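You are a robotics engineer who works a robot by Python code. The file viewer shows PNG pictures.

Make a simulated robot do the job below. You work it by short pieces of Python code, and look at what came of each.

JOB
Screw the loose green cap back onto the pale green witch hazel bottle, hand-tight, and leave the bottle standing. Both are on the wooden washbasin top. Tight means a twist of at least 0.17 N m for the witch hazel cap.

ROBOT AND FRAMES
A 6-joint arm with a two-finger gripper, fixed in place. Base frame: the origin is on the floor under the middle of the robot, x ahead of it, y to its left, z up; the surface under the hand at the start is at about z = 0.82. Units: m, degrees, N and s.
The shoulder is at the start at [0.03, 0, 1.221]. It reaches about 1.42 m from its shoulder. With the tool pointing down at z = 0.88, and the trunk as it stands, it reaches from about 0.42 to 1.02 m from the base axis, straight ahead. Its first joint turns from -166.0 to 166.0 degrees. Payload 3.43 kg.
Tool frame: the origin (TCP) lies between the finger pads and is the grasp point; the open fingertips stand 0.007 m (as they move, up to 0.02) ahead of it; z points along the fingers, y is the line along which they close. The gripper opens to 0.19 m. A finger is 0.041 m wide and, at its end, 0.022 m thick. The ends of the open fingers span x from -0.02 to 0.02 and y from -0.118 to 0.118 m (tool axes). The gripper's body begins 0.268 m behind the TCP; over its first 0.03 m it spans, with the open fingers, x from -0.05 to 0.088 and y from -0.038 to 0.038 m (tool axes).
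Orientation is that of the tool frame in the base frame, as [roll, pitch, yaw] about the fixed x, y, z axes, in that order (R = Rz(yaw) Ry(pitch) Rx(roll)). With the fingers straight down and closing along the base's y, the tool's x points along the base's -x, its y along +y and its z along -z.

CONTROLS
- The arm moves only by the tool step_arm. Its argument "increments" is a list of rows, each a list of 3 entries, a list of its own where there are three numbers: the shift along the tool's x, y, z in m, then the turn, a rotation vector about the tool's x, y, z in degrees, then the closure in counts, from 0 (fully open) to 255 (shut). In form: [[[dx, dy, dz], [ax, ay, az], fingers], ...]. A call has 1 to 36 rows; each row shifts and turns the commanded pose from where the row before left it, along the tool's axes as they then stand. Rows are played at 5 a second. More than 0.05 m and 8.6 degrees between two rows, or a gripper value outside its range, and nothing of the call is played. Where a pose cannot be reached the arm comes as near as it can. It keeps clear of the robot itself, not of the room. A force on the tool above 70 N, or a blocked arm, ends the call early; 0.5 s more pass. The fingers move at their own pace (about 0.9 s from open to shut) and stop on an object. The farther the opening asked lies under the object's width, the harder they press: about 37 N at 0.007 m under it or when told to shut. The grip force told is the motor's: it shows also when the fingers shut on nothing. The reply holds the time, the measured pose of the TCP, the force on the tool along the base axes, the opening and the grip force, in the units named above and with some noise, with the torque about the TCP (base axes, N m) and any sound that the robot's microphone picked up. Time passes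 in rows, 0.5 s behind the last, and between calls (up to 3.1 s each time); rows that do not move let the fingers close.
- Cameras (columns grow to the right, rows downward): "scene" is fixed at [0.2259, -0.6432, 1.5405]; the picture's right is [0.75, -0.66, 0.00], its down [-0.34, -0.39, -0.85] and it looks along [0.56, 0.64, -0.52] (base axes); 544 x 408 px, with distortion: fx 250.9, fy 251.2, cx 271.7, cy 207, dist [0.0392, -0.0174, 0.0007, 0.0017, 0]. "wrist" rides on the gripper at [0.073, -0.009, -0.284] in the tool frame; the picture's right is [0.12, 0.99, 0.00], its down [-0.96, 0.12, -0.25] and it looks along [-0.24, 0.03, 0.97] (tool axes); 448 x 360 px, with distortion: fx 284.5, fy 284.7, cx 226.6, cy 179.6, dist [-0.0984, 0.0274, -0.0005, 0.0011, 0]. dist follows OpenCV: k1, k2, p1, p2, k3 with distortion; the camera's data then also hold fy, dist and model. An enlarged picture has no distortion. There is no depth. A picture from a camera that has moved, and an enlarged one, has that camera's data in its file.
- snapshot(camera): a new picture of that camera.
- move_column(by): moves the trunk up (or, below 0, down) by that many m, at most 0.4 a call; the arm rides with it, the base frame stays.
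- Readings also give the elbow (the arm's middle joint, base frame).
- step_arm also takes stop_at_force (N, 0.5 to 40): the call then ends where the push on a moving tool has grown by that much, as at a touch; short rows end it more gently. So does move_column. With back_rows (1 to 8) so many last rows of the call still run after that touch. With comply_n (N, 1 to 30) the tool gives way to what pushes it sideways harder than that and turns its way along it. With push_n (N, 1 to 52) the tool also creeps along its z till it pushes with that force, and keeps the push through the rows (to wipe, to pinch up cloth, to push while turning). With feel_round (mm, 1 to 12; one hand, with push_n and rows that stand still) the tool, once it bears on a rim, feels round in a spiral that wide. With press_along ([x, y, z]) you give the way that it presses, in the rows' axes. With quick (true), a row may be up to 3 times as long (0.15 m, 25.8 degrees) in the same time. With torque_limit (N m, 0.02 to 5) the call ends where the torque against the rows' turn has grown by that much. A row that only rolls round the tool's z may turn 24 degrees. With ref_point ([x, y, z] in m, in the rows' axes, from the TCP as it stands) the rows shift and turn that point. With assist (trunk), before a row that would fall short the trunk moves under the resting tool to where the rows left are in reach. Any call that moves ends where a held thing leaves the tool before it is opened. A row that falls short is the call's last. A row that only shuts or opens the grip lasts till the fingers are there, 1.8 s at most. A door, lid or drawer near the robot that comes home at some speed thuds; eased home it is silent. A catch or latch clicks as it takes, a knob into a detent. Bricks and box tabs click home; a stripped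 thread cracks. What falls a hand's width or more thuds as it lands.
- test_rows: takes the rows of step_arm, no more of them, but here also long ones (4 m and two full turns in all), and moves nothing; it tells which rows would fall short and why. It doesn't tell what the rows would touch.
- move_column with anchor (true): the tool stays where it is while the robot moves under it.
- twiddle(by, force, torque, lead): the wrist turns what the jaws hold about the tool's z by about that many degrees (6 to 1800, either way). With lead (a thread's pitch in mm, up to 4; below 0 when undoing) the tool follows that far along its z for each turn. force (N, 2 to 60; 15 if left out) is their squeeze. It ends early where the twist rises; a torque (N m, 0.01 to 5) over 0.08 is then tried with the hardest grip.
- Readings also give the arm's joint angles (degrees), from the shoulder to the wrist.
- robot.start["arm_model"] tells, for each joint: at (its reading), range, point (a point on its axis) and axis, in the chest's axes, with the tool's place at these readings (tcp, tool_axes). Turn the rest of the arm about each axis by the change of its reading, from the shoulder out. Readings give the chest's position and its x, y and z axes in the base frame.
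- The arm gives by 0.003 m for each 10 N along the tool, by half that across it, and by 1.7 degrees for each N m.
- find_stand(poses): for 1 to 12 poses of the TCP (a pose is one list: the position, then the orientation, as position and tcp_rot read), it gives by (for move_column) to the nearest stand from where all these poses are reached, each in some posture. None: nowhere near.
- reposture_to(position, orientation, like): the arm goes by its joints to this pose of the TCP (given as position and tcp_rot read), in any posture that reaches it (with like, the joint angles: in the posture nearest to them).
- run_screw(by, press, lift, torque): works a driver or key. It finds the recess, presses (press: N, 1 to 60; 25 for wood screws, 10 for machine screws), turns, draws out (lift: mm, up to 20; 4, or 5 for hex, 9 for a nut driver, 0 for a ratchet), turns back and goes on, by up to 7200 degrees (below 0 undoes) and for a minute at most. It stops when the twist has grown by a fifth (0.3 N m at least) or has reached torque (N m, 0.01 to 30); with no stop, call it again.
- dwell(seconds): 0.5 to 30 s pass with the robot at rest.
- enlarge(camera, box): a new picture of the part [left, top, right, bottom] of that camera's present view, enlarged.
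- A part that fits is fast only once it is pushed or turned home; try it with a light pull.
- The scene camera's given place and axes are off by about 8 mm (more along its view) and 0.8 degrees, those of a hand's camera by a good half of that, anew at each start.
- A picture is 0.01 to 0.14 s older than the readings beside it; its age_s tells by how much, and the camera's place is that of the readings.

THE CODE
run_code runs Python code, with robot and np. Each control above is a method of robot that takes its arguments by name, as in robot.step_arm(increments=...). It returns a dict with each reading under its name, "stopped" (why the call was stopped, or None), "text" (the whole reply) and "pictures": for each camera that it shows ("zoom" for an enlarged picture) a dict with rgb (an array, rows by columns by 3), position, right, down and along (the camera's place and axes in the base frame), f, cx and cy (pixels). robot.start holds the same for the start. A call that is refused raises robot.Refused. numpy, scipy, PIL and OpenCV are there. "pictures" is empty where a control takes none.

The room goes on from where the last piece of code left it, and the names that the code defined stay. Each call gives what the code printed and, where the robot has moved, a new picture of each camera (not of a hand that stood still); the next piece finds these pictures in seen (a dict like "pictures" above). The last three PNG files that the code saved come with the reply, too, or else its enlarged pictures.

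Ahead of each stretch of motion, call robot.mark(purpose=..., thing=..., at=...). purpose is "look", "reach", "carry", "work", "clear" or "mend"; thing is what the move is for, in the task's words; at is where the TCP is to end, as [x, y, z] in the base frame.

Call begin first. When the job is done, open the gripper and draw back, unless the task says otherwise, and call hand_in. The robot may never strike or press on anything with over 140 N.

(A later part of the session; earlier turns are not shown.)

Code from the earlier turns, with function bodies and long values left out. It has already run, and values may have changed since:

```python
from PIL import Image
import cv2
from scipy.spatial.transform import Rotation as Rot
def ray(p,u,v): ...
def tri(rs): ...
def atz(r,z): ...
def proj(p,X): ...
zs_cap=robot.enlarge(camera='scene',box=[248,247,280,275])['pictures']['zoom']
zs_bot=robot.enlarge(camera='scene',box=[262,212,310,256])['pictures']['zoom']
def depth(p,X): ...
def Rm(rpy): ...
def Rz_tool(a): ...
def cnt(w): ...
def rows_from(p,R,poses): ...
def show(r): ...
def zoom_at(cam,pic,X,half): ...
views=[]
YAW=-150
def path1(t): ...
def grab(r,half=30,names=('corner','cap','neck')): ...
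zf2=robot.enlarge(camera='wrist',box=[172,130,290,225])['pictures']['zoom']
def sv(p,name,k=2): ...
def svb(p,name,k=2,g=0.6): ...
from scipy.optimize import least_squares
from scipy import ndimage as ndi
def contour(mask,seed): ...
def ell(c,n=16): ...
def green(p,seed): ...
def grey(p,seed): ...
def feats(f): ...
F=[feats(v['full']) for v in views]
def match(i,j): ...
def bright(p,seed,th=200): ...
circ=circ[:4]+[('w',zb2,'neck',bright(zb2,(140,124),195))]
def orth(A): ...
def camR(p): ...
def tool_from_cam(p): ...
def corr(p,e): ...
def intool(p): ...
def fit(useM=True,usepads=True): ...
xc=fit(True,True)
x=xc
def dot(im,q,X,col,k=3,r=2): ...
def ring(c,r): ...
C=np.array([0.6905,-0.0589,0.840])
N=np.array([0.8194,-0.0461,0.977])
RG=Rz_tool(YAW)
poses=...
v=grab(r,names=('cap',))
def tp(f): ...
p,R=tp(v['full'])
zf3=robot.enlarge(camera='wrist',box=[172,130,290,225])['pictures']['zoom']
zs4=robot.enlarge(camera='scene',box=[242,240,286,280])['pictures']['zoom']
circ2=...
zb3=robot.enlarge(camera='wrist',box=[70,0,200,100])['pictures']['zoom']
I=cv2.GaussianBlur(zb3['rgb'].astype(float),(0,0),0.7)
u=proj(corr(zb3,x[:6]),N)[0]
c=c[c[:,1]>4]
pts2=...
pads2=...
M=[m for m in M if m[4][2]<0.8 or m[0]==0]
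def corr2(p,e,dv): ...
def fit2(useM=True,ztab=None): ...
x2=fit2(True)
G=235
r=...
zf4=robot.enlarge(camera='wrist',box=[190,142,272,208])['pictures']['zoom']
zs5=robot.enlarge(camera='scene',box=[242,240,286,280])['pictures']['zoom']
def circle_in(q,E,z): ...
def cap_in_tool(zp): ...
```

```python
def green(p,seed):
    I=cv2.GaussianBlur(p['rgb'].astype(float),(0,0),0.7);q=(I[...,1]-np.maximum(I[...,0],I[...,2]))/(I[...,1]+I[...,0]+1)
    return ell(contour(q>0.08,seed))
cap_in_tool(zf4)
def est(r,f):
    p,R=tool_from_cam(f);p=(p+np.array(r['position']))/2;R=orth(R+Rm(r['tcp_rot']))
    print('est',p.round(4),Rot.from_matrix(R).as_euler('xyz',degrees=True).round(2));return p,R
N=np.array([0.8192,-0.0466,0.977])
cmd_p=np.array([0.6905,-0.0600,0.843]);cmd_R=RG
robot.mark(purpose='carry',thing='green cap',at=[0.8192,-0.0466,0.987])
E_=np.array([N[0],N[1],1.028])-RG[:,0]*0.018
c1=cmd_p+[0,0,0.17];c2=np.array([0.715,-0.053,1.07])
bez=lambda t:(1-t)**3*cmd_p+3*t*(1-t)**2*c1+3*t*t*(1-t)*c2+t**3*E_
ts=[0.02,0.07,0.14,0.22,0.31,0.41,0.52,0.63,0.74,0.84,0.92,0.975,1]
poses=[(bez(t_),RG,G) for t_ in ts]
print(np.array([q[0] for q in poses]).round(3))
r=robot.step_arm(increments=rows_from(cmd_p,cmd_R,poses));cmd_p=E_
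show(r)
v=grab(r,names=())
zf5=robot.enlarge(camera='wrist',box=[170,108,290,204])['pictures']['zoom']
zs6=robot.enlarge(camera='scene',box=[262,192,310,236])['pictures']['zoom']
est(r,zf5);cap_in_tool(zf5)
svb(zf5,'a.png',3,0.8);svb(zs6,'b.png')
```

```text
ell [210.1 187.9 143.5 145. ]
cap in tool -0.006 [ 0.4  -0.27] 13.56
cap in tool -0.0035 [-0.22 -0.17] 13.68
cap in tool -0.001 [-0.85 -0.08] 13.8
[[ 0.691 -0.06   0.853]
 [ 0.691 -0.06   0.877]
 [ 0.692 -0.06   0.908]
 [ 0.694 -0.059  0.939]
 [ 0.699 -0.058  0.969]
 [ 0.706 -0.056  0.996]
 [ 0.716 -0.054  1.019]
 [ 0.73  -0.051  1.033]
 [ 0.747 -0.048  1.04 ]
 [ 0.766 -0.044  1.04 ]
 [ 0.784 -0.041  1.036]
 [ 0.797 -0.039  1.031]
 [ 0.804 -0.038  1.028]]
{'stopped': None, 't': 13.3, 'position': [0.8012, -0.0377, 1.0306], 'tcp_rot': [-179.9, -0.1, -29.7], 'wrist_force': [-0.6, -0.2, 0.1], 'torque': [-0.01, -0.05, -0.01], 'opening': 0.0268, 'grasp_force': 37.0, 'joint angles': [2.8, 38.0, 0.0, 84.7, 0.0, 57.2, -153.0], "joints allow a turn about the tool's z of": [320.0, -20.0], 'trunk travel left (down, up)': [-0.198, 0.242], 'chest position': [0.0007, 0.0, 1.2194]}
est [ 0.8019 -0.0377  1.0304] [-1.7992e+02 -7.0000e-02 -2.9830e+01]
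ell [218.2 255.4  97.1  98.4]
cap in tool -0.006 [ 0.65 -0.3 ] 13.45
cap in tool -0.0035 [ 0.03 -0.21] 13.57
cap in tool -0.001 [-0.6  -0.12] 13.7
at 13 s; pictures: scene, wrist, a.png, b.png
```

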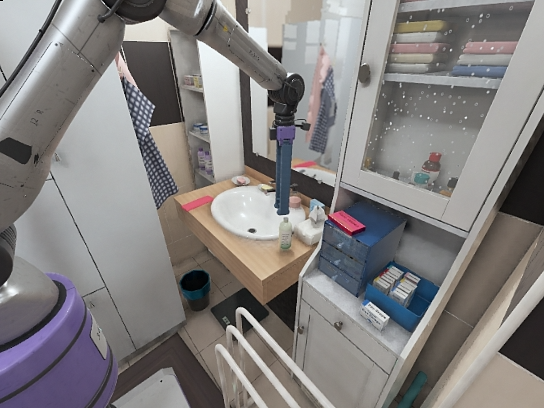

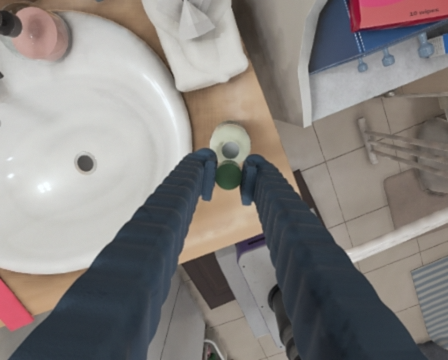

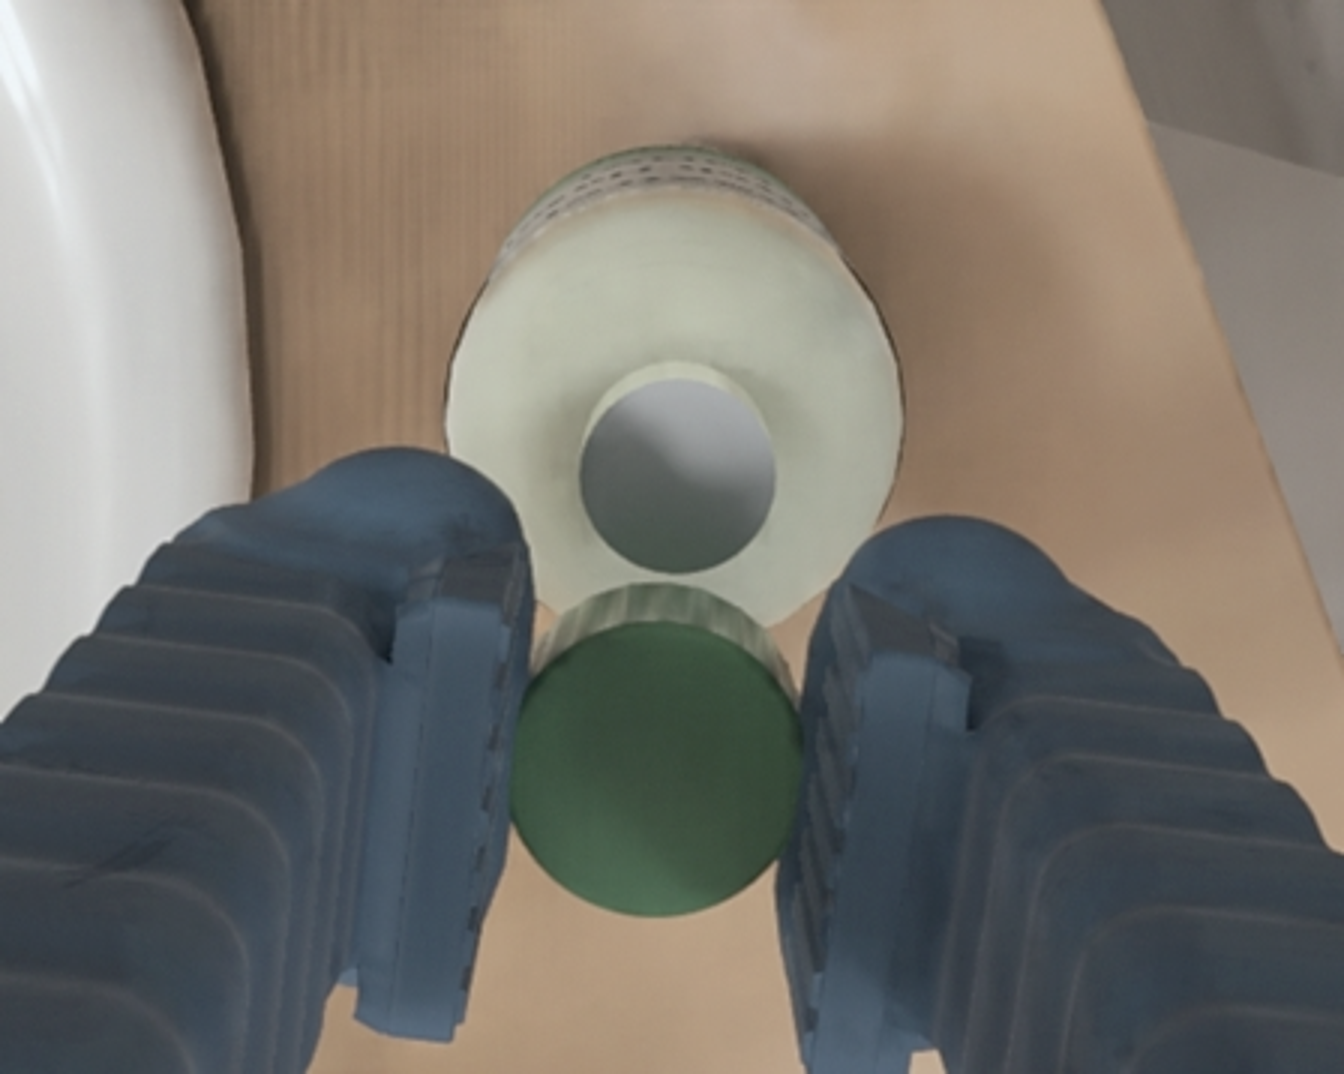

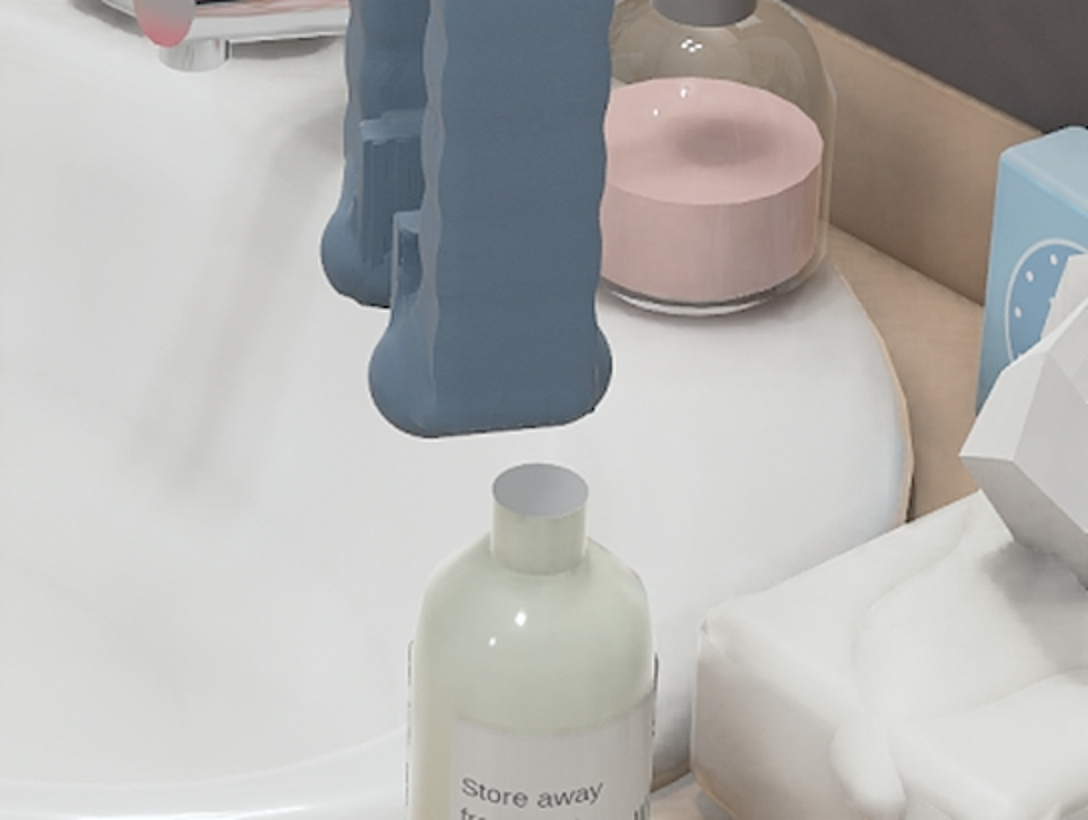

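```python
def edge_ring(p,c,r0,r1,ch=lambda I:I[...,1],n=48,sign=1,angs=None):
    I=cv2.GaussianBlur(ch(p['rgb'].astype(float)),(0,0),0.8);out=[]
    for a_ in (np.linspace(0,2*np.pi,n,endpoint=False) if angs is None else angs):
        rr=np.arange(r0,r1,0.1);pr=ndi.map_coordinates(I,[c[1]+rr*np.sin(a_),c[0]+rr*np.cos(a_)],order=3)
        i=np.argmax(sign*np.gradient(pr));out.append([c[0]+rr[i]*np.cos(a_),c[1]+rr[i]*np.sin(a_)])
    return np.array(out)
En=ell(edge_ring(zf5,(225.7,158.3),29,36))
q=corr(intool(zf5),x2[:6])
for z in (0.044,0.0476,0.051):
    c,rr=circle_in(q,En,z);print(z,(c*1000).round(2),round(rr*1000,2))
circ2.append((4,zf5,'neck',En))
x3=fit2(False)
q=corr(intool(zf5),x3[:6]);E=green(zf5,(218,255));print(circle_in(q,E,0.8437-x3[14]))
```

```text
ell [225.3 158.5  64.8  65.2]
0.044 [19.52 -0.21] 10.19
0.0476 [18.97 -0.1 ] 10.3
0.051 [1.844e+01 1.000e-02] 10.41
0 cap [-0.06  0.  ] 13.82
1 cap [ 0.03 -0.08] 13.77
2 cap [0.06 0.08] 13.75
0 neck [0.01 0.08] 10.1
2 neck [-0.03  0.02] 10.3
3 cap [-0.03 -0.01] 13.74
3 neck [ 0.05 -0.07] 10.27
4 neck [-0.04 -0.01] 10.29
w [-1.4  2.7  2. ] [-0.44 -0.15 -0.3 ] s [ 0.1 -1.4  1.3] [ 0.27 -0.03 -0.56]
cap [ 0.6904 -0.0598  0.8478] [0.6 0.4 4.3] neck [ 0.8191 -0.0469  0.9834] [0.5 0.4 3.7] corner [ 0.6312 -0.1239  0.8285] [ 0.0138  0.0103  0.0188  0.0011 -0.0307]
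tool now [ 0.8023 -0.0376  1.0303] [-1.7992e+02 -7.0000e-02 -2.9830e+01] cap in tool [-86.2  75.2 182.3] neck in tool [19.2 -0.2 46.9]
ell [218.2 255.4  97.1  98.4]
(array([ 0.00021984, -0.00025681]), np.float64(0.013563642048764823))
at 13 s; pictures: none, as the robot has not moved
```

```python
r=robot.step_arm(increments=[[[0.007,0,0.005],[0,0,0],G],[[0.007,0,0.008],[0,0,0],G],[[0.0035,0,0.008],[0,0,0],G],[[0.001,0,0.004],[0,0,0],G],[[0,0,0],[0,0,0],G],[[0,0,0],[0,0,0],G]])
show(r)
zf6=robot.enlarge(camera='wrist',box=[170,108,290,204])['pictures']['zoom']
zs7=robot.enlarge(camera='scene',box=[262,192,310,236])['pictures']['zoom']
p,R=est(r,zf6);print('neck in tool',(R.T@(x3[15:18]-p)*1000).round(1))
def over(zp,nt,name):
    q=corr(intool(zp),x3[:6]);im=cv2.resize((255*(zp['rgb']/255.)**0.8).astype(np.uint8),None,fx=3,fy=3,interpolation=cv2.INTER_CUBIC)
    nt=np.array(nt)
    dot(im,q,ring(nt,0.0103),(255,0,0));dot(im,q,ring(nt+[0,0,0.056],0.0278),(0,0,255));dot(im,q,ring(nt+[0,0,0.141],0.0278),(255,0,255))
    Image.fromarray(im).save(name)
over(zf5,[0.0192,-0.0002,0.0469],'c.png');over(zf6,[0,0,x3[17]*-1+p[2]],'a.png');svb(zs7,'b.png')
```

```text
{'stopped': None, 't': 14.7, 'position': [0.8179, -0.0473, 1.0052], 'tcp_rot': [-179.7, -0.2, -29.8], 'wrist_force': [0.1, -0.4, -0.5], 'mean force': [0.4, -0.3, -0.55], 'torque': [0.02, -0.02, 0.08], 'opening': 0.0268, 'grasp_force': 36.4, 'joint angles': [3.5, 40.5, 0.0, 83.4, 0.3, 55.7, -153.8], "joints allow a turn about the tool's z of": [320.0, -10.0], 'trunk travel left (down, up)': [-0.198, 0.242], 'chest position': [0.0008, 0.0, 1.2194]}
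est [ 0.8181 -0.0469  1.0055] [-179.67   -0.18  -29.84]
neck in tool [ 0.8 -0.4 22.1]
at 15 s; pictures: scene, wrist, c.png, a.png, b.png
```

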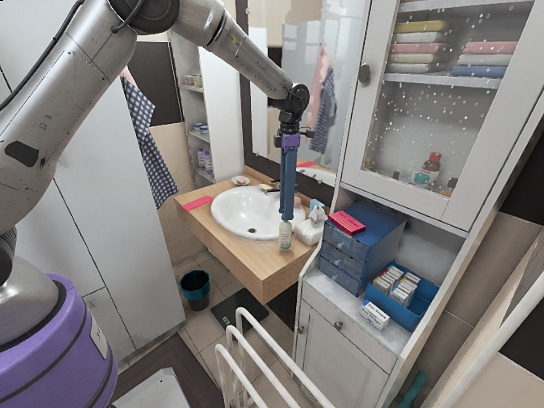

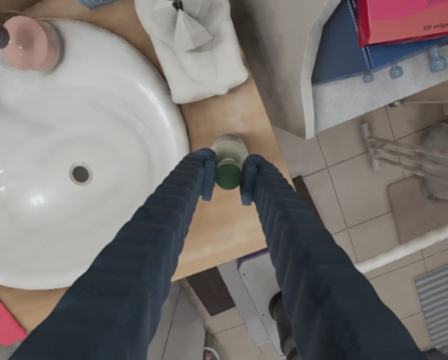

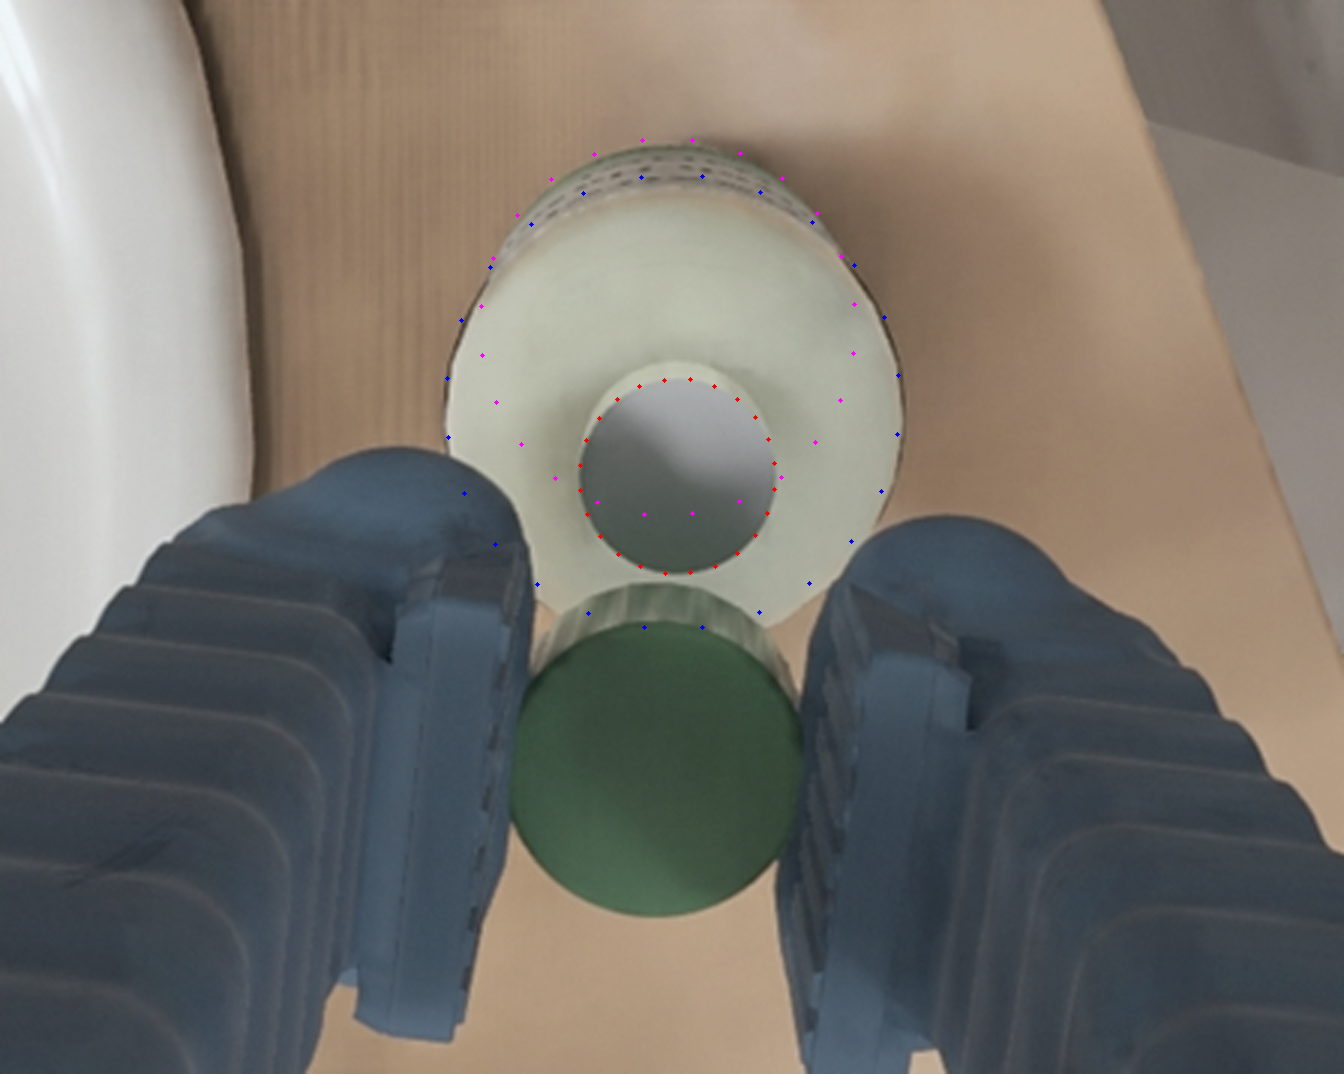

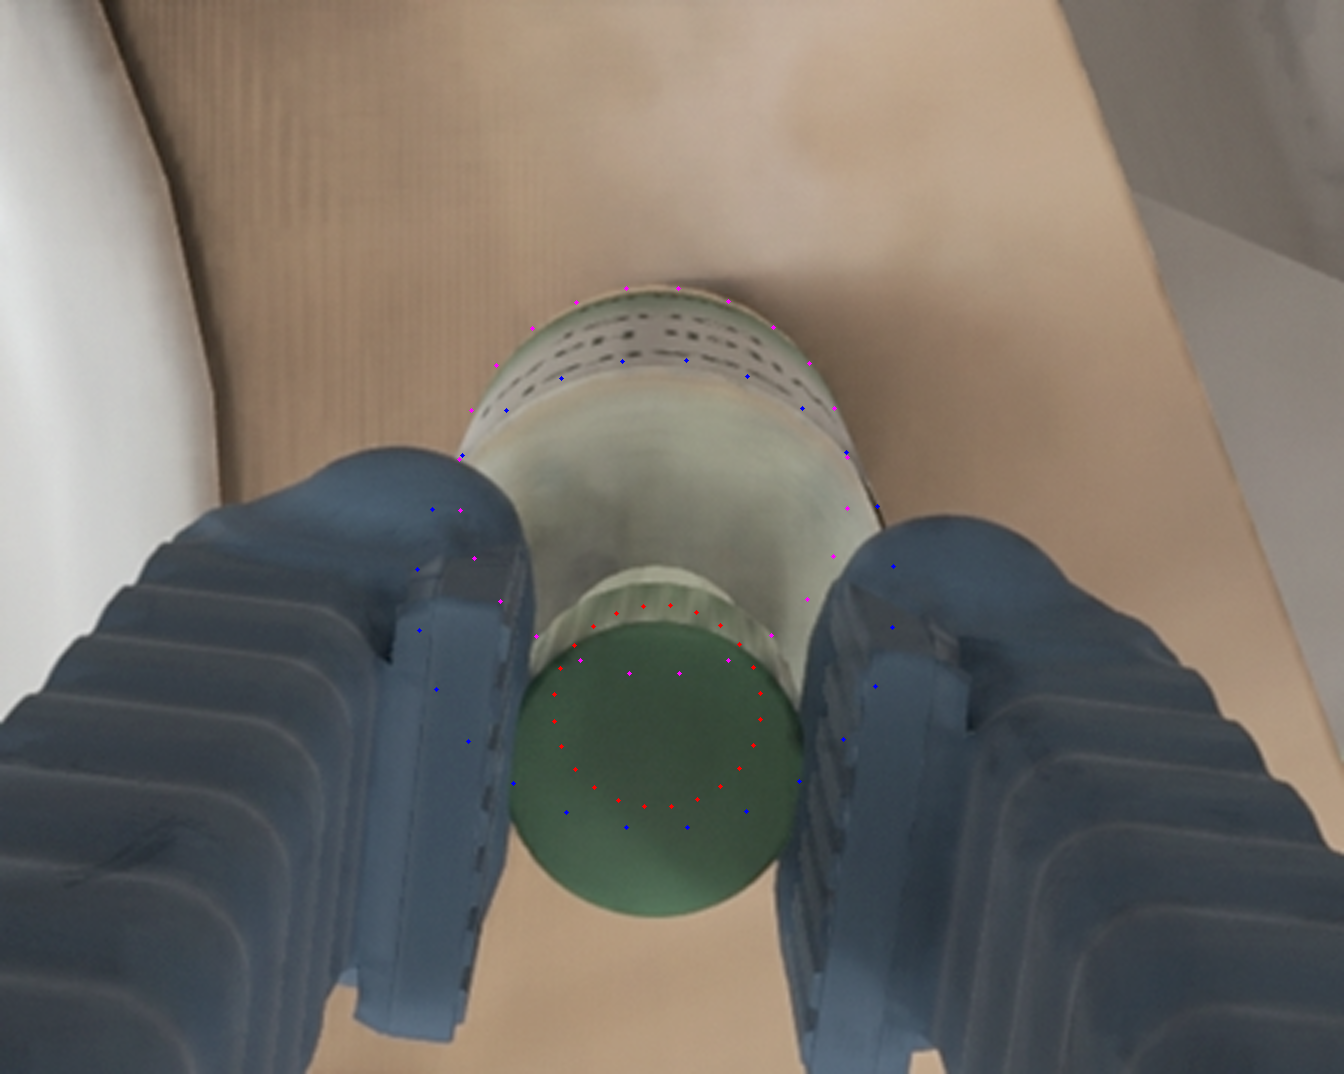

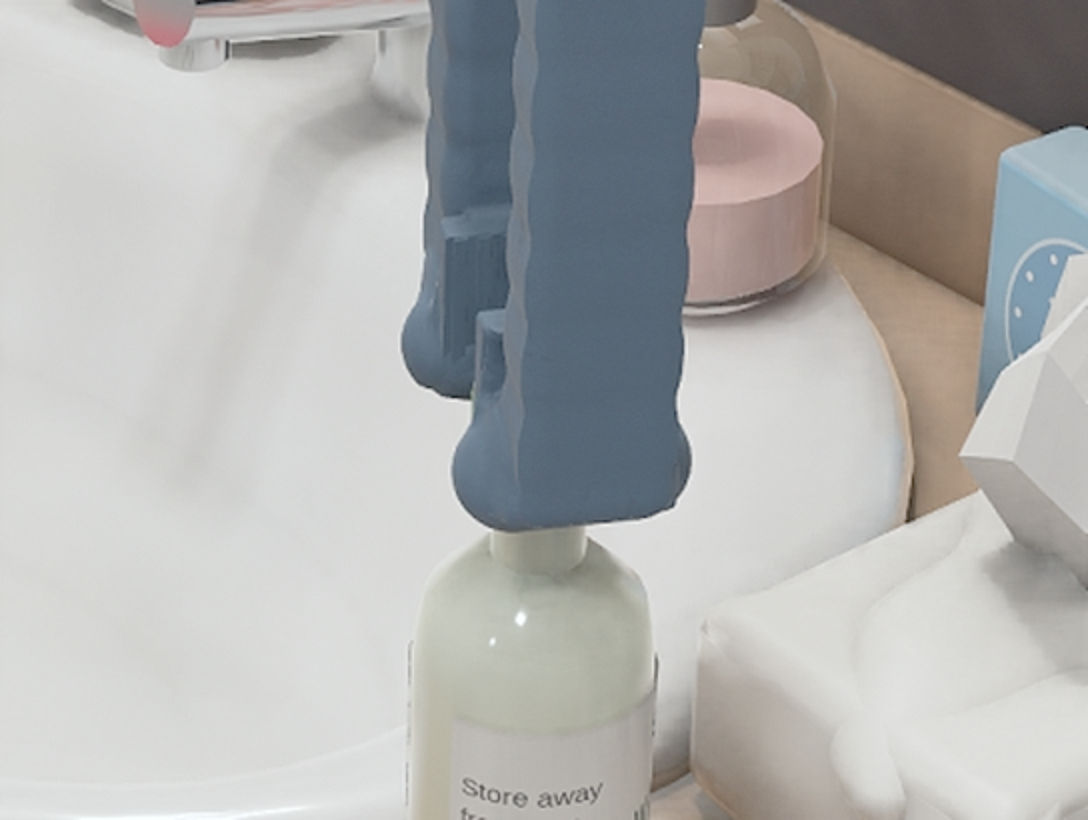

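```python
rows=[[[0.0007,0,0.003],[0,0,0],G]]+[[[0,0,0.002],[0,0,0],G]]*4+[[[0,0,0.0015],[0,0,0],G]]*10
r=robot.step_arm(increments=rows,stop_at_force=4)
show(r);print(r['text'])
zf7=robot.enlarge(camera='wrist',box=[170,108,290,204])['pictures']['zoom']
zs8=robot.enlarge(camera='scene',box=[256,202,316,256])['pictures']['zoom']
p,R=est(r,zf7);print('neck in tool',(R.T@(x3[15:18]-p)*1000).round(1));cap_in_tool(zf7)
over(zf7,[0,0,x3[17]*-1+p[2]],'a.png');svb(zs8,'b.png')
```

```text
{'stopped': "stopped in row 4: the force on the tool changed by as much as was asked; the commanded pose now lies on the row's line, as far along as the tool got", 't': 16.0, 'position': [0.8188, -0.0482, 0.9992], 'tcp_rot': [-179.7, -0.1, -29.8], 'wrist_force': [0.2, 0.1, -0.5], 'torque': [-0.01, -0.02, -0.01], 'opening': 0.0268, 'grasp_force': 37.4, 'joint angles': [3.6, 40.9, 0.0, 83.6, 0.3, 55.2, -153.9], "joints allow a turn about the tool's z of": [320.0, -10.0], 'trunk travel left (down, up)': [-0.198, 0.242], 'chest position': [0.0009, 0.0, 1.2194], 'stopped in row 4': "the force on the tool changed by as much as was asked; the commanded pose now lies on the row's line, as far along as the tool got"}
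t: 16.0
position: [0.8188, -0.0482, 0.9992]
tcp_rot: [-179.7, -0.1, -29.8]
wrist_force: [0.2, 0.1, -0.5]
torque: [-0.01, -0.02, -0.01]
opening: 0.0268
grasp_force: 37.4
joint angles: [3.6, 40.9, 0.0, 83.6, 0.3, 55.2, -153.9]
elbow: [0.4366, -0.0247, 1.6223]
joints allow a turn about the tool's z of: [320.0, -10.0]
trunk travel left (down, up): [-0.198, 0.242]
chest position: [0.0009, 0.0, 1.2194]
chest axes: [[1.0, 0.0, -0.001], [0.0, 1.0, 0.0], [0.001, 0.0, 1.0]]
stopped in row 4: the force on the tool changed by as much as was asked; the commanded pose now lies on the row's line, as far along as the tool got
est [ 0.8191 -0.0473  0.9986] [-1.796e+02 -1.200e-01 -2.982e+01]
neck in tool [-0.2 -0.2 15.2]
ell [218.2 255.5  97.3  98.2]
cap in tool -0.006 [ 0.63 -0.29] 13.45
cap in tool -0.0035 [ 0.  -0.2] 13.57
cap in tool -0.001 [-0.62 -0.11] 13.69
at 16 s; pictures: scene, wrist, a.png, b.png
```

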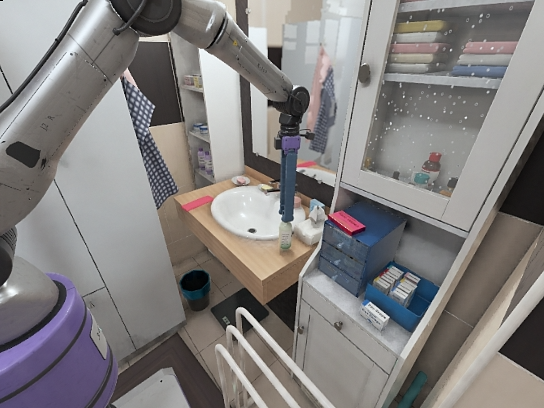

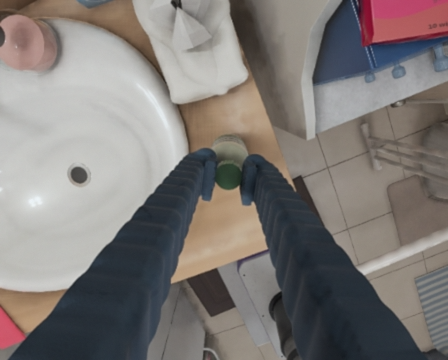

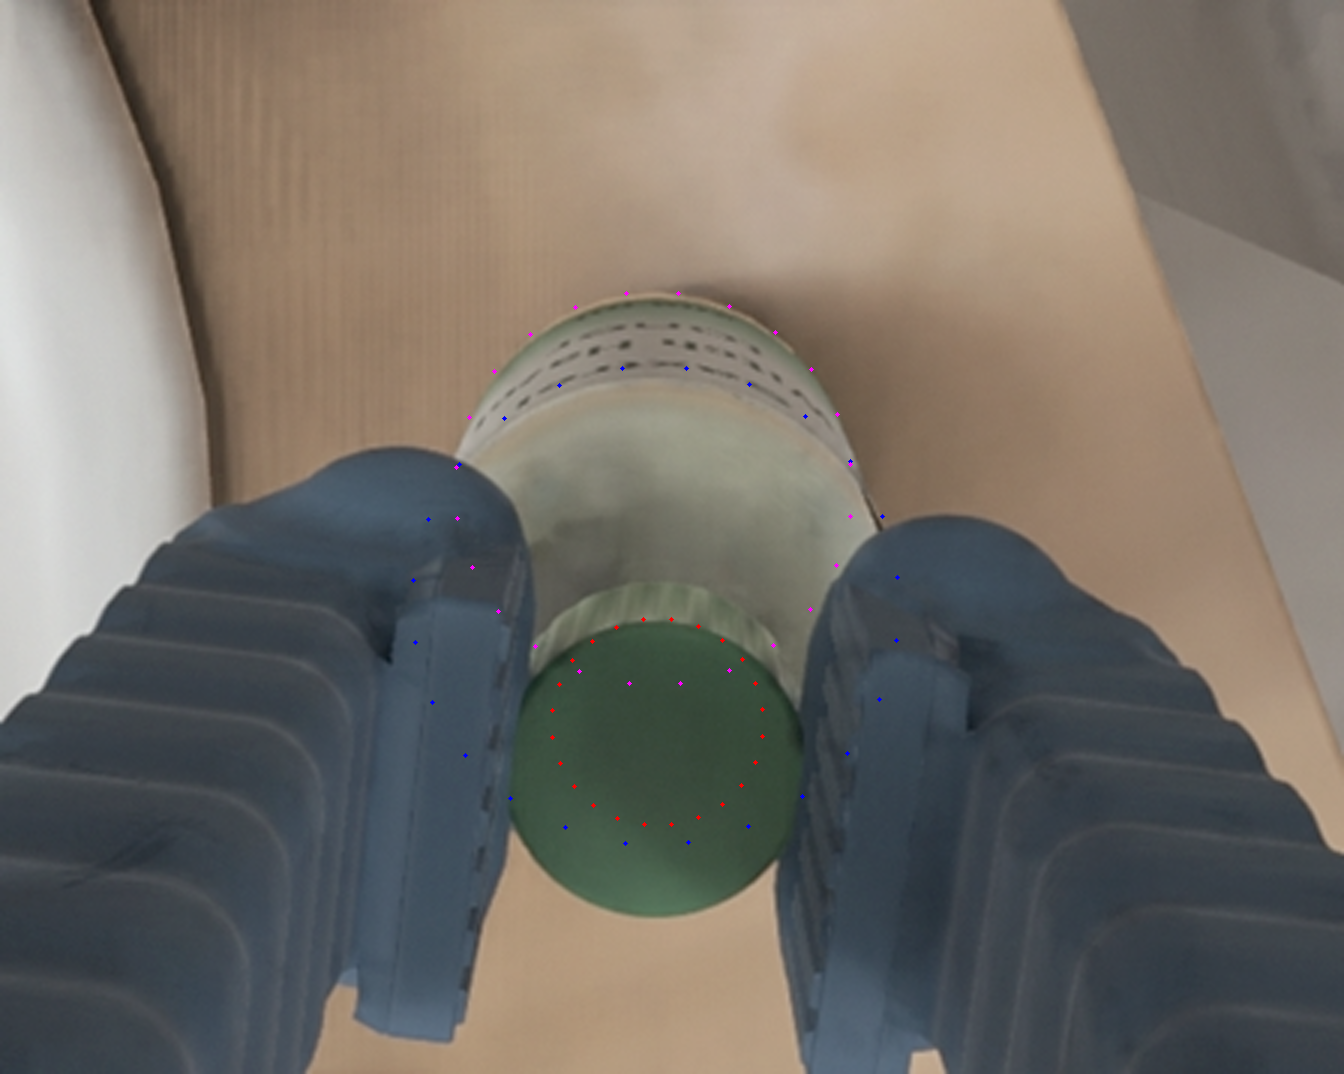

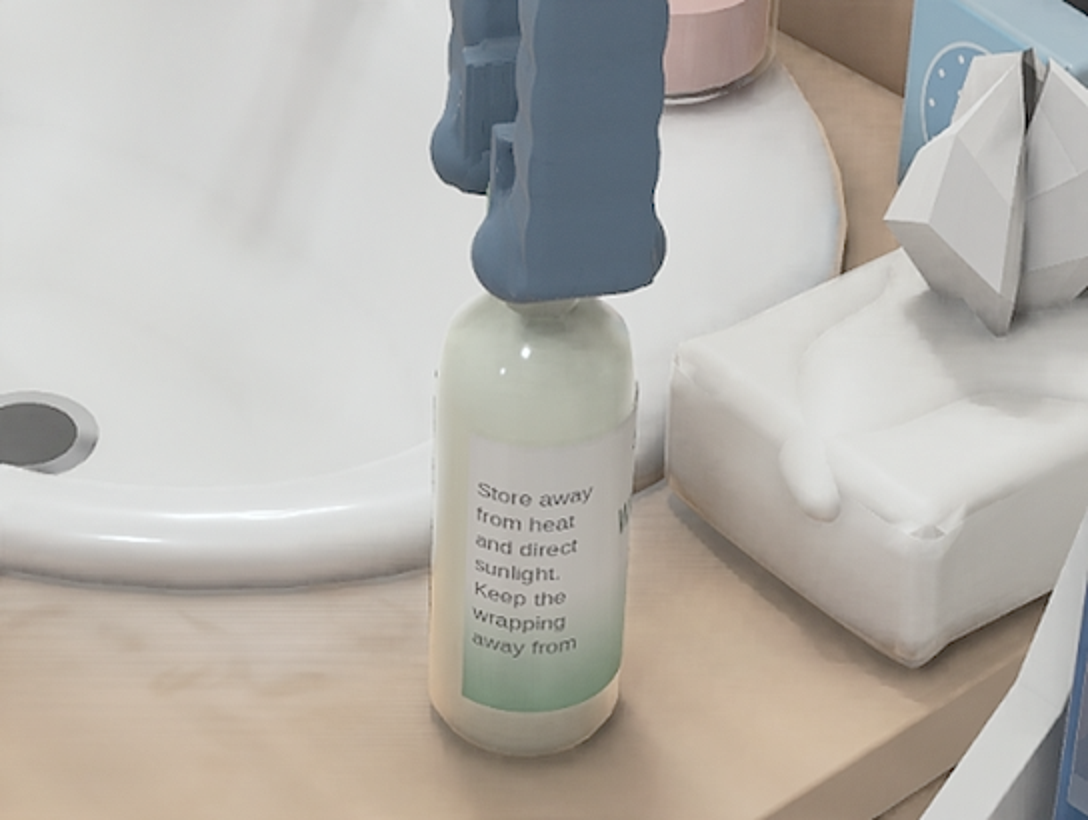

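```python
robot.mark(purpose='work',thing='green cap',at=[0.8191,-0.047,0.987])
r=robot.step_arm(increments=[[[0,0,0],[0,0,0],G]]*4,push_n=8,feel_round=3)
print(r['text'])
def look(r):
    global zf,zs,p,R
    zf=robot.enlarge(camera='wrist',box=[170,108,290,204])['pictures']['zoom']
    zs=robot.enlarge(camera='scene',box=[256,202,316,256])['pictures']['zoom']
    p,R=est(r,zf);print('neck in tool',(R.T@(x3[15:18]-p)*1000).round(1))
    try: cap_in_tool(zf)
    except Exception as e: print(e)
    over(zf,[0,0,x3[17]*-1+p[2]],'a.png');svb(zs,'b.png')
look(r)
```

```text
t: 33.0
position: [0.8178, -0.0434, 0.9994]
tcp_rot: [180.0, -0.3, -30.8]
wrist_force: [-1.1, -0.7, 8.0]
mean force: [-0.04, 0.31, 7.83]
torque: [-0.08, -0.04, 0.0]
opening: 0.0268
grasp_force: 37.1
joint angles: [3.1, 40.9, 0.0, 83.6, -0.2, 55.2, -152.2]
elbow: [0.4379, -0.0214, 1.6204]
joints allow a turn about the tool's z of: [320.0, -10.0]
the tool went since the first touch: [0.0002, 0.0033, 0.0]
trunk travel left (down, up): [-0.198, 0.242]
chest position: [0.0005, 0.0, 1.2195]
chest axes: [[1.0, 0.0, -0.0006], [0.0, 1.0, 0.0], [0.0006, 0.0, 1.0]]
est [ 0.8188 -0.0429  0.9987] [-179.97   -0.33  -30.84]
neck in tool [ 2.2  3.3 15.3]
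ell [217.7 255.7  96.9  97.9]
cap in tool -0.006 [ 0.55 -0.42] 13.4
cap in tool -0.0035 [-0.07 -0.33] 13.52
cap in tool -0.001 [-0.69 -0.24] 13.64
at 33 s; pictures: scene, wrist, a.png, b.png
```

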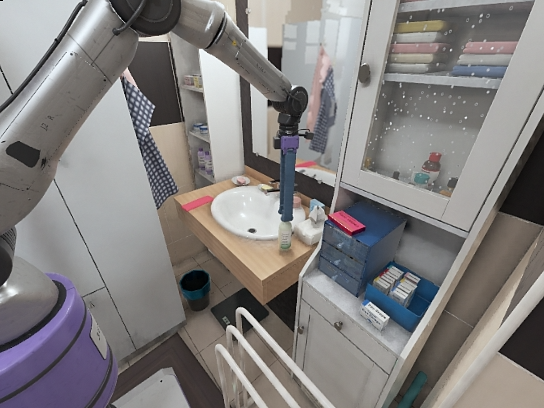

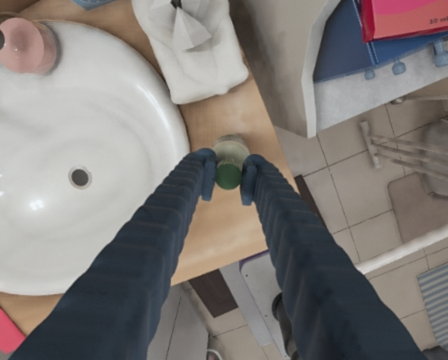

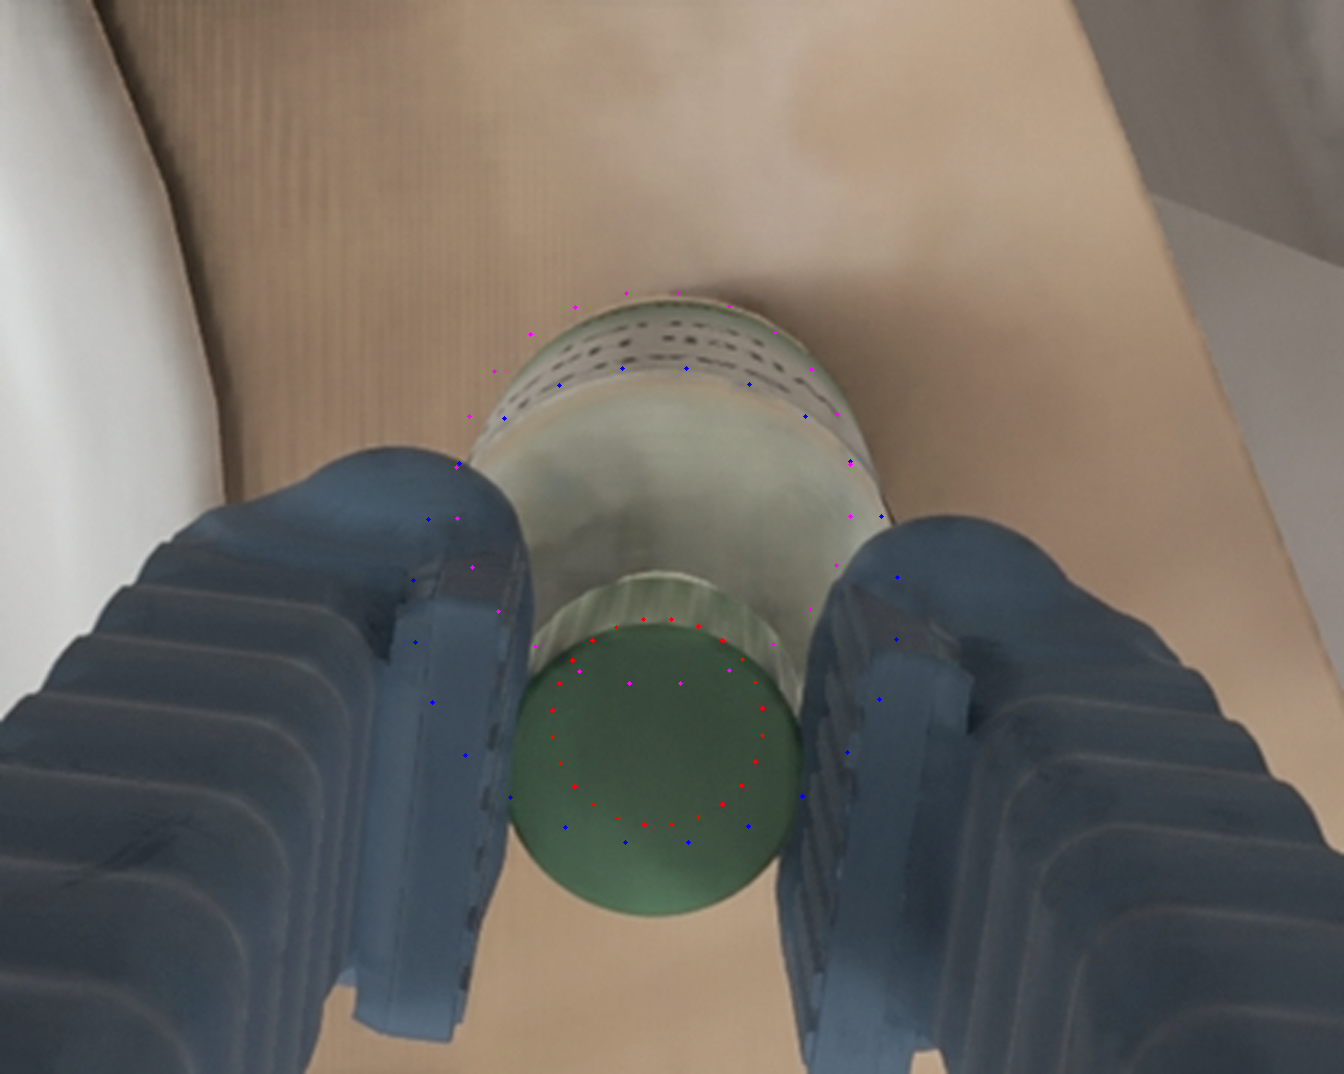

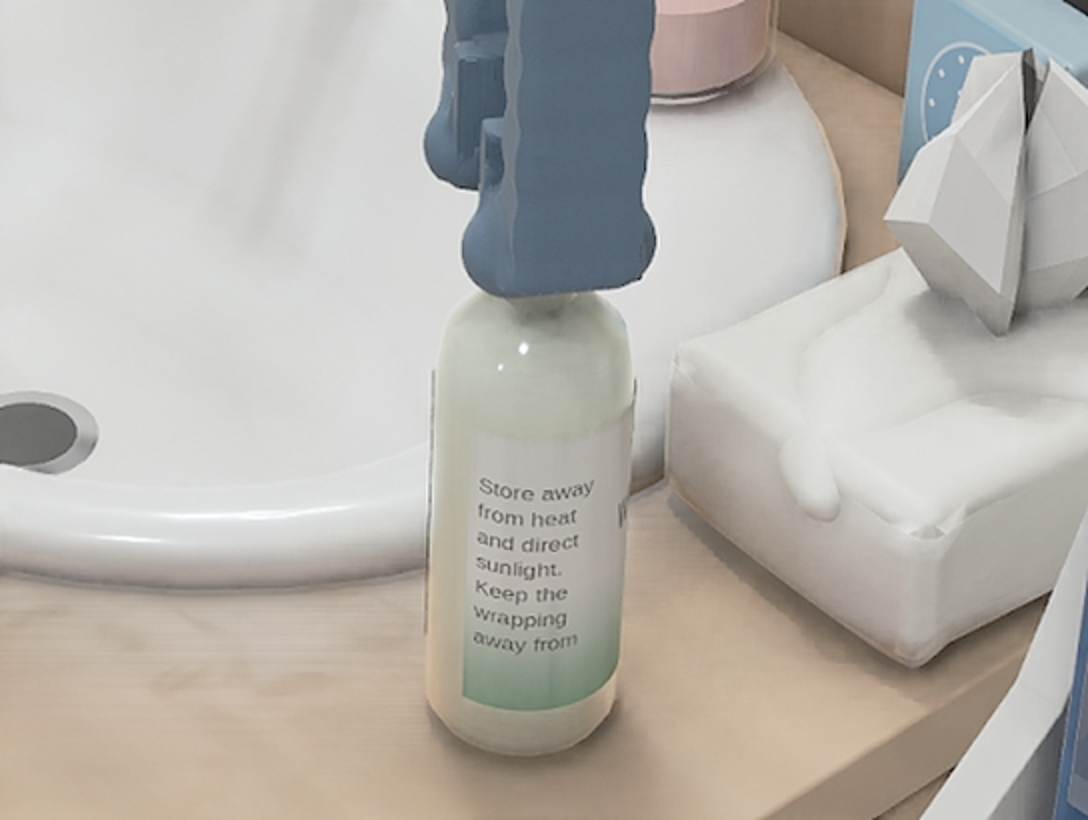

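```python
zf8,zs9=zf,zs
zsA=robot.enlarge(camera='scene',box=[274,206,300,228])['pictures']['zoom']
zfA=robot.enlarge(camera='wrist',box=[202,150,256,194])['pictures']['zoom']
svb(zsA,'b.png',2);svb(zfA,'a.png',2)
def crop(pz,X,hw,hh,k,g=0.6):
    u=proj(corr(pz,x3[6:12]),X)[0];sc=pz['f']/depth(pz,X)/1000
    xs=u[0]+np.arange(-hw*k,hw*k)/k*sc;ys=u[1]+np.arange(-hh*k,hh*k)/k*sc
    im=cv2.remap(pz['rgb'],*[m.astype(np.float32) for m in np.meshgrid(xs,ys)],cv2.INTER_CUBIC)
    im=(255*(im/255.)**g).astype(np.uint8)
    for d in(-14,-10.3,0,10.3,14): im[::8,int((hw+d)*k)]=(255,0,0)
    return im
Nn=x3[15:18]
Image.fromarray(np.vstack([np.hstack([crop(z,Nn,32,25,12) for z in(zs6,zs7)]),np.hstack([crop(z,Nn,32,25,12) for z in(zs8,zsA)])])).save('c.png')
def shift(pa,pb,box):
    l,t_,r_,b_=box
    A=cv2.cvtColor(pa['rgb'],cv2.COLOR_RGB2GRAY).astype(np.float32);B=cv2.cvtColor(pb['rgb'],cv2.COLOR_RGB2GRAY).astype(np.float32)
    W=np.array([[1,0,l],[0,1,t_]],np.float32)
    cc,W=cv2.findTransformECC(A[t_:b_,l:r_],B,W,cv2.MOTION_TRANSLATION,(3,100,1e-5),None,3)
    return ((W[:,2]-[l,t_])/(pa['f']/depth(pa,Nn)/1000)).round(2),round(cc,3)
for nm,bx in dict(base=(215,358,315,385),baseL=(205,310,228,350),shoulderL=(208,158,238,185),shoulderR=(298,158,328,185),text=(235,238,300,330),spec=(245,168,272,192),tissue=(340,170,440,280),finger=(228,110,340,146)).items(): print(nm,shift(zs8,zs9,bx))
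```

```text
base (array([-0.82,  0.19]), 0.992)
baseL (array([-0.57,  0.5 ]), 0.912)
shoulderL (array([-0.39, -1.04]), 0.996)
shoulderR (array([-0.55, -0.92]), 0.997)
text (array([ 0.44, -1.05]), 0.933)
spec (array([-0.6 , -1.06]), 0.984)
tissue (array([-0.06, -0.05]), 1.0)
finger (array([-2.65, -1.3 ]), 0.999)
at 33 s; pictures: b.png, a.png, c.png
```

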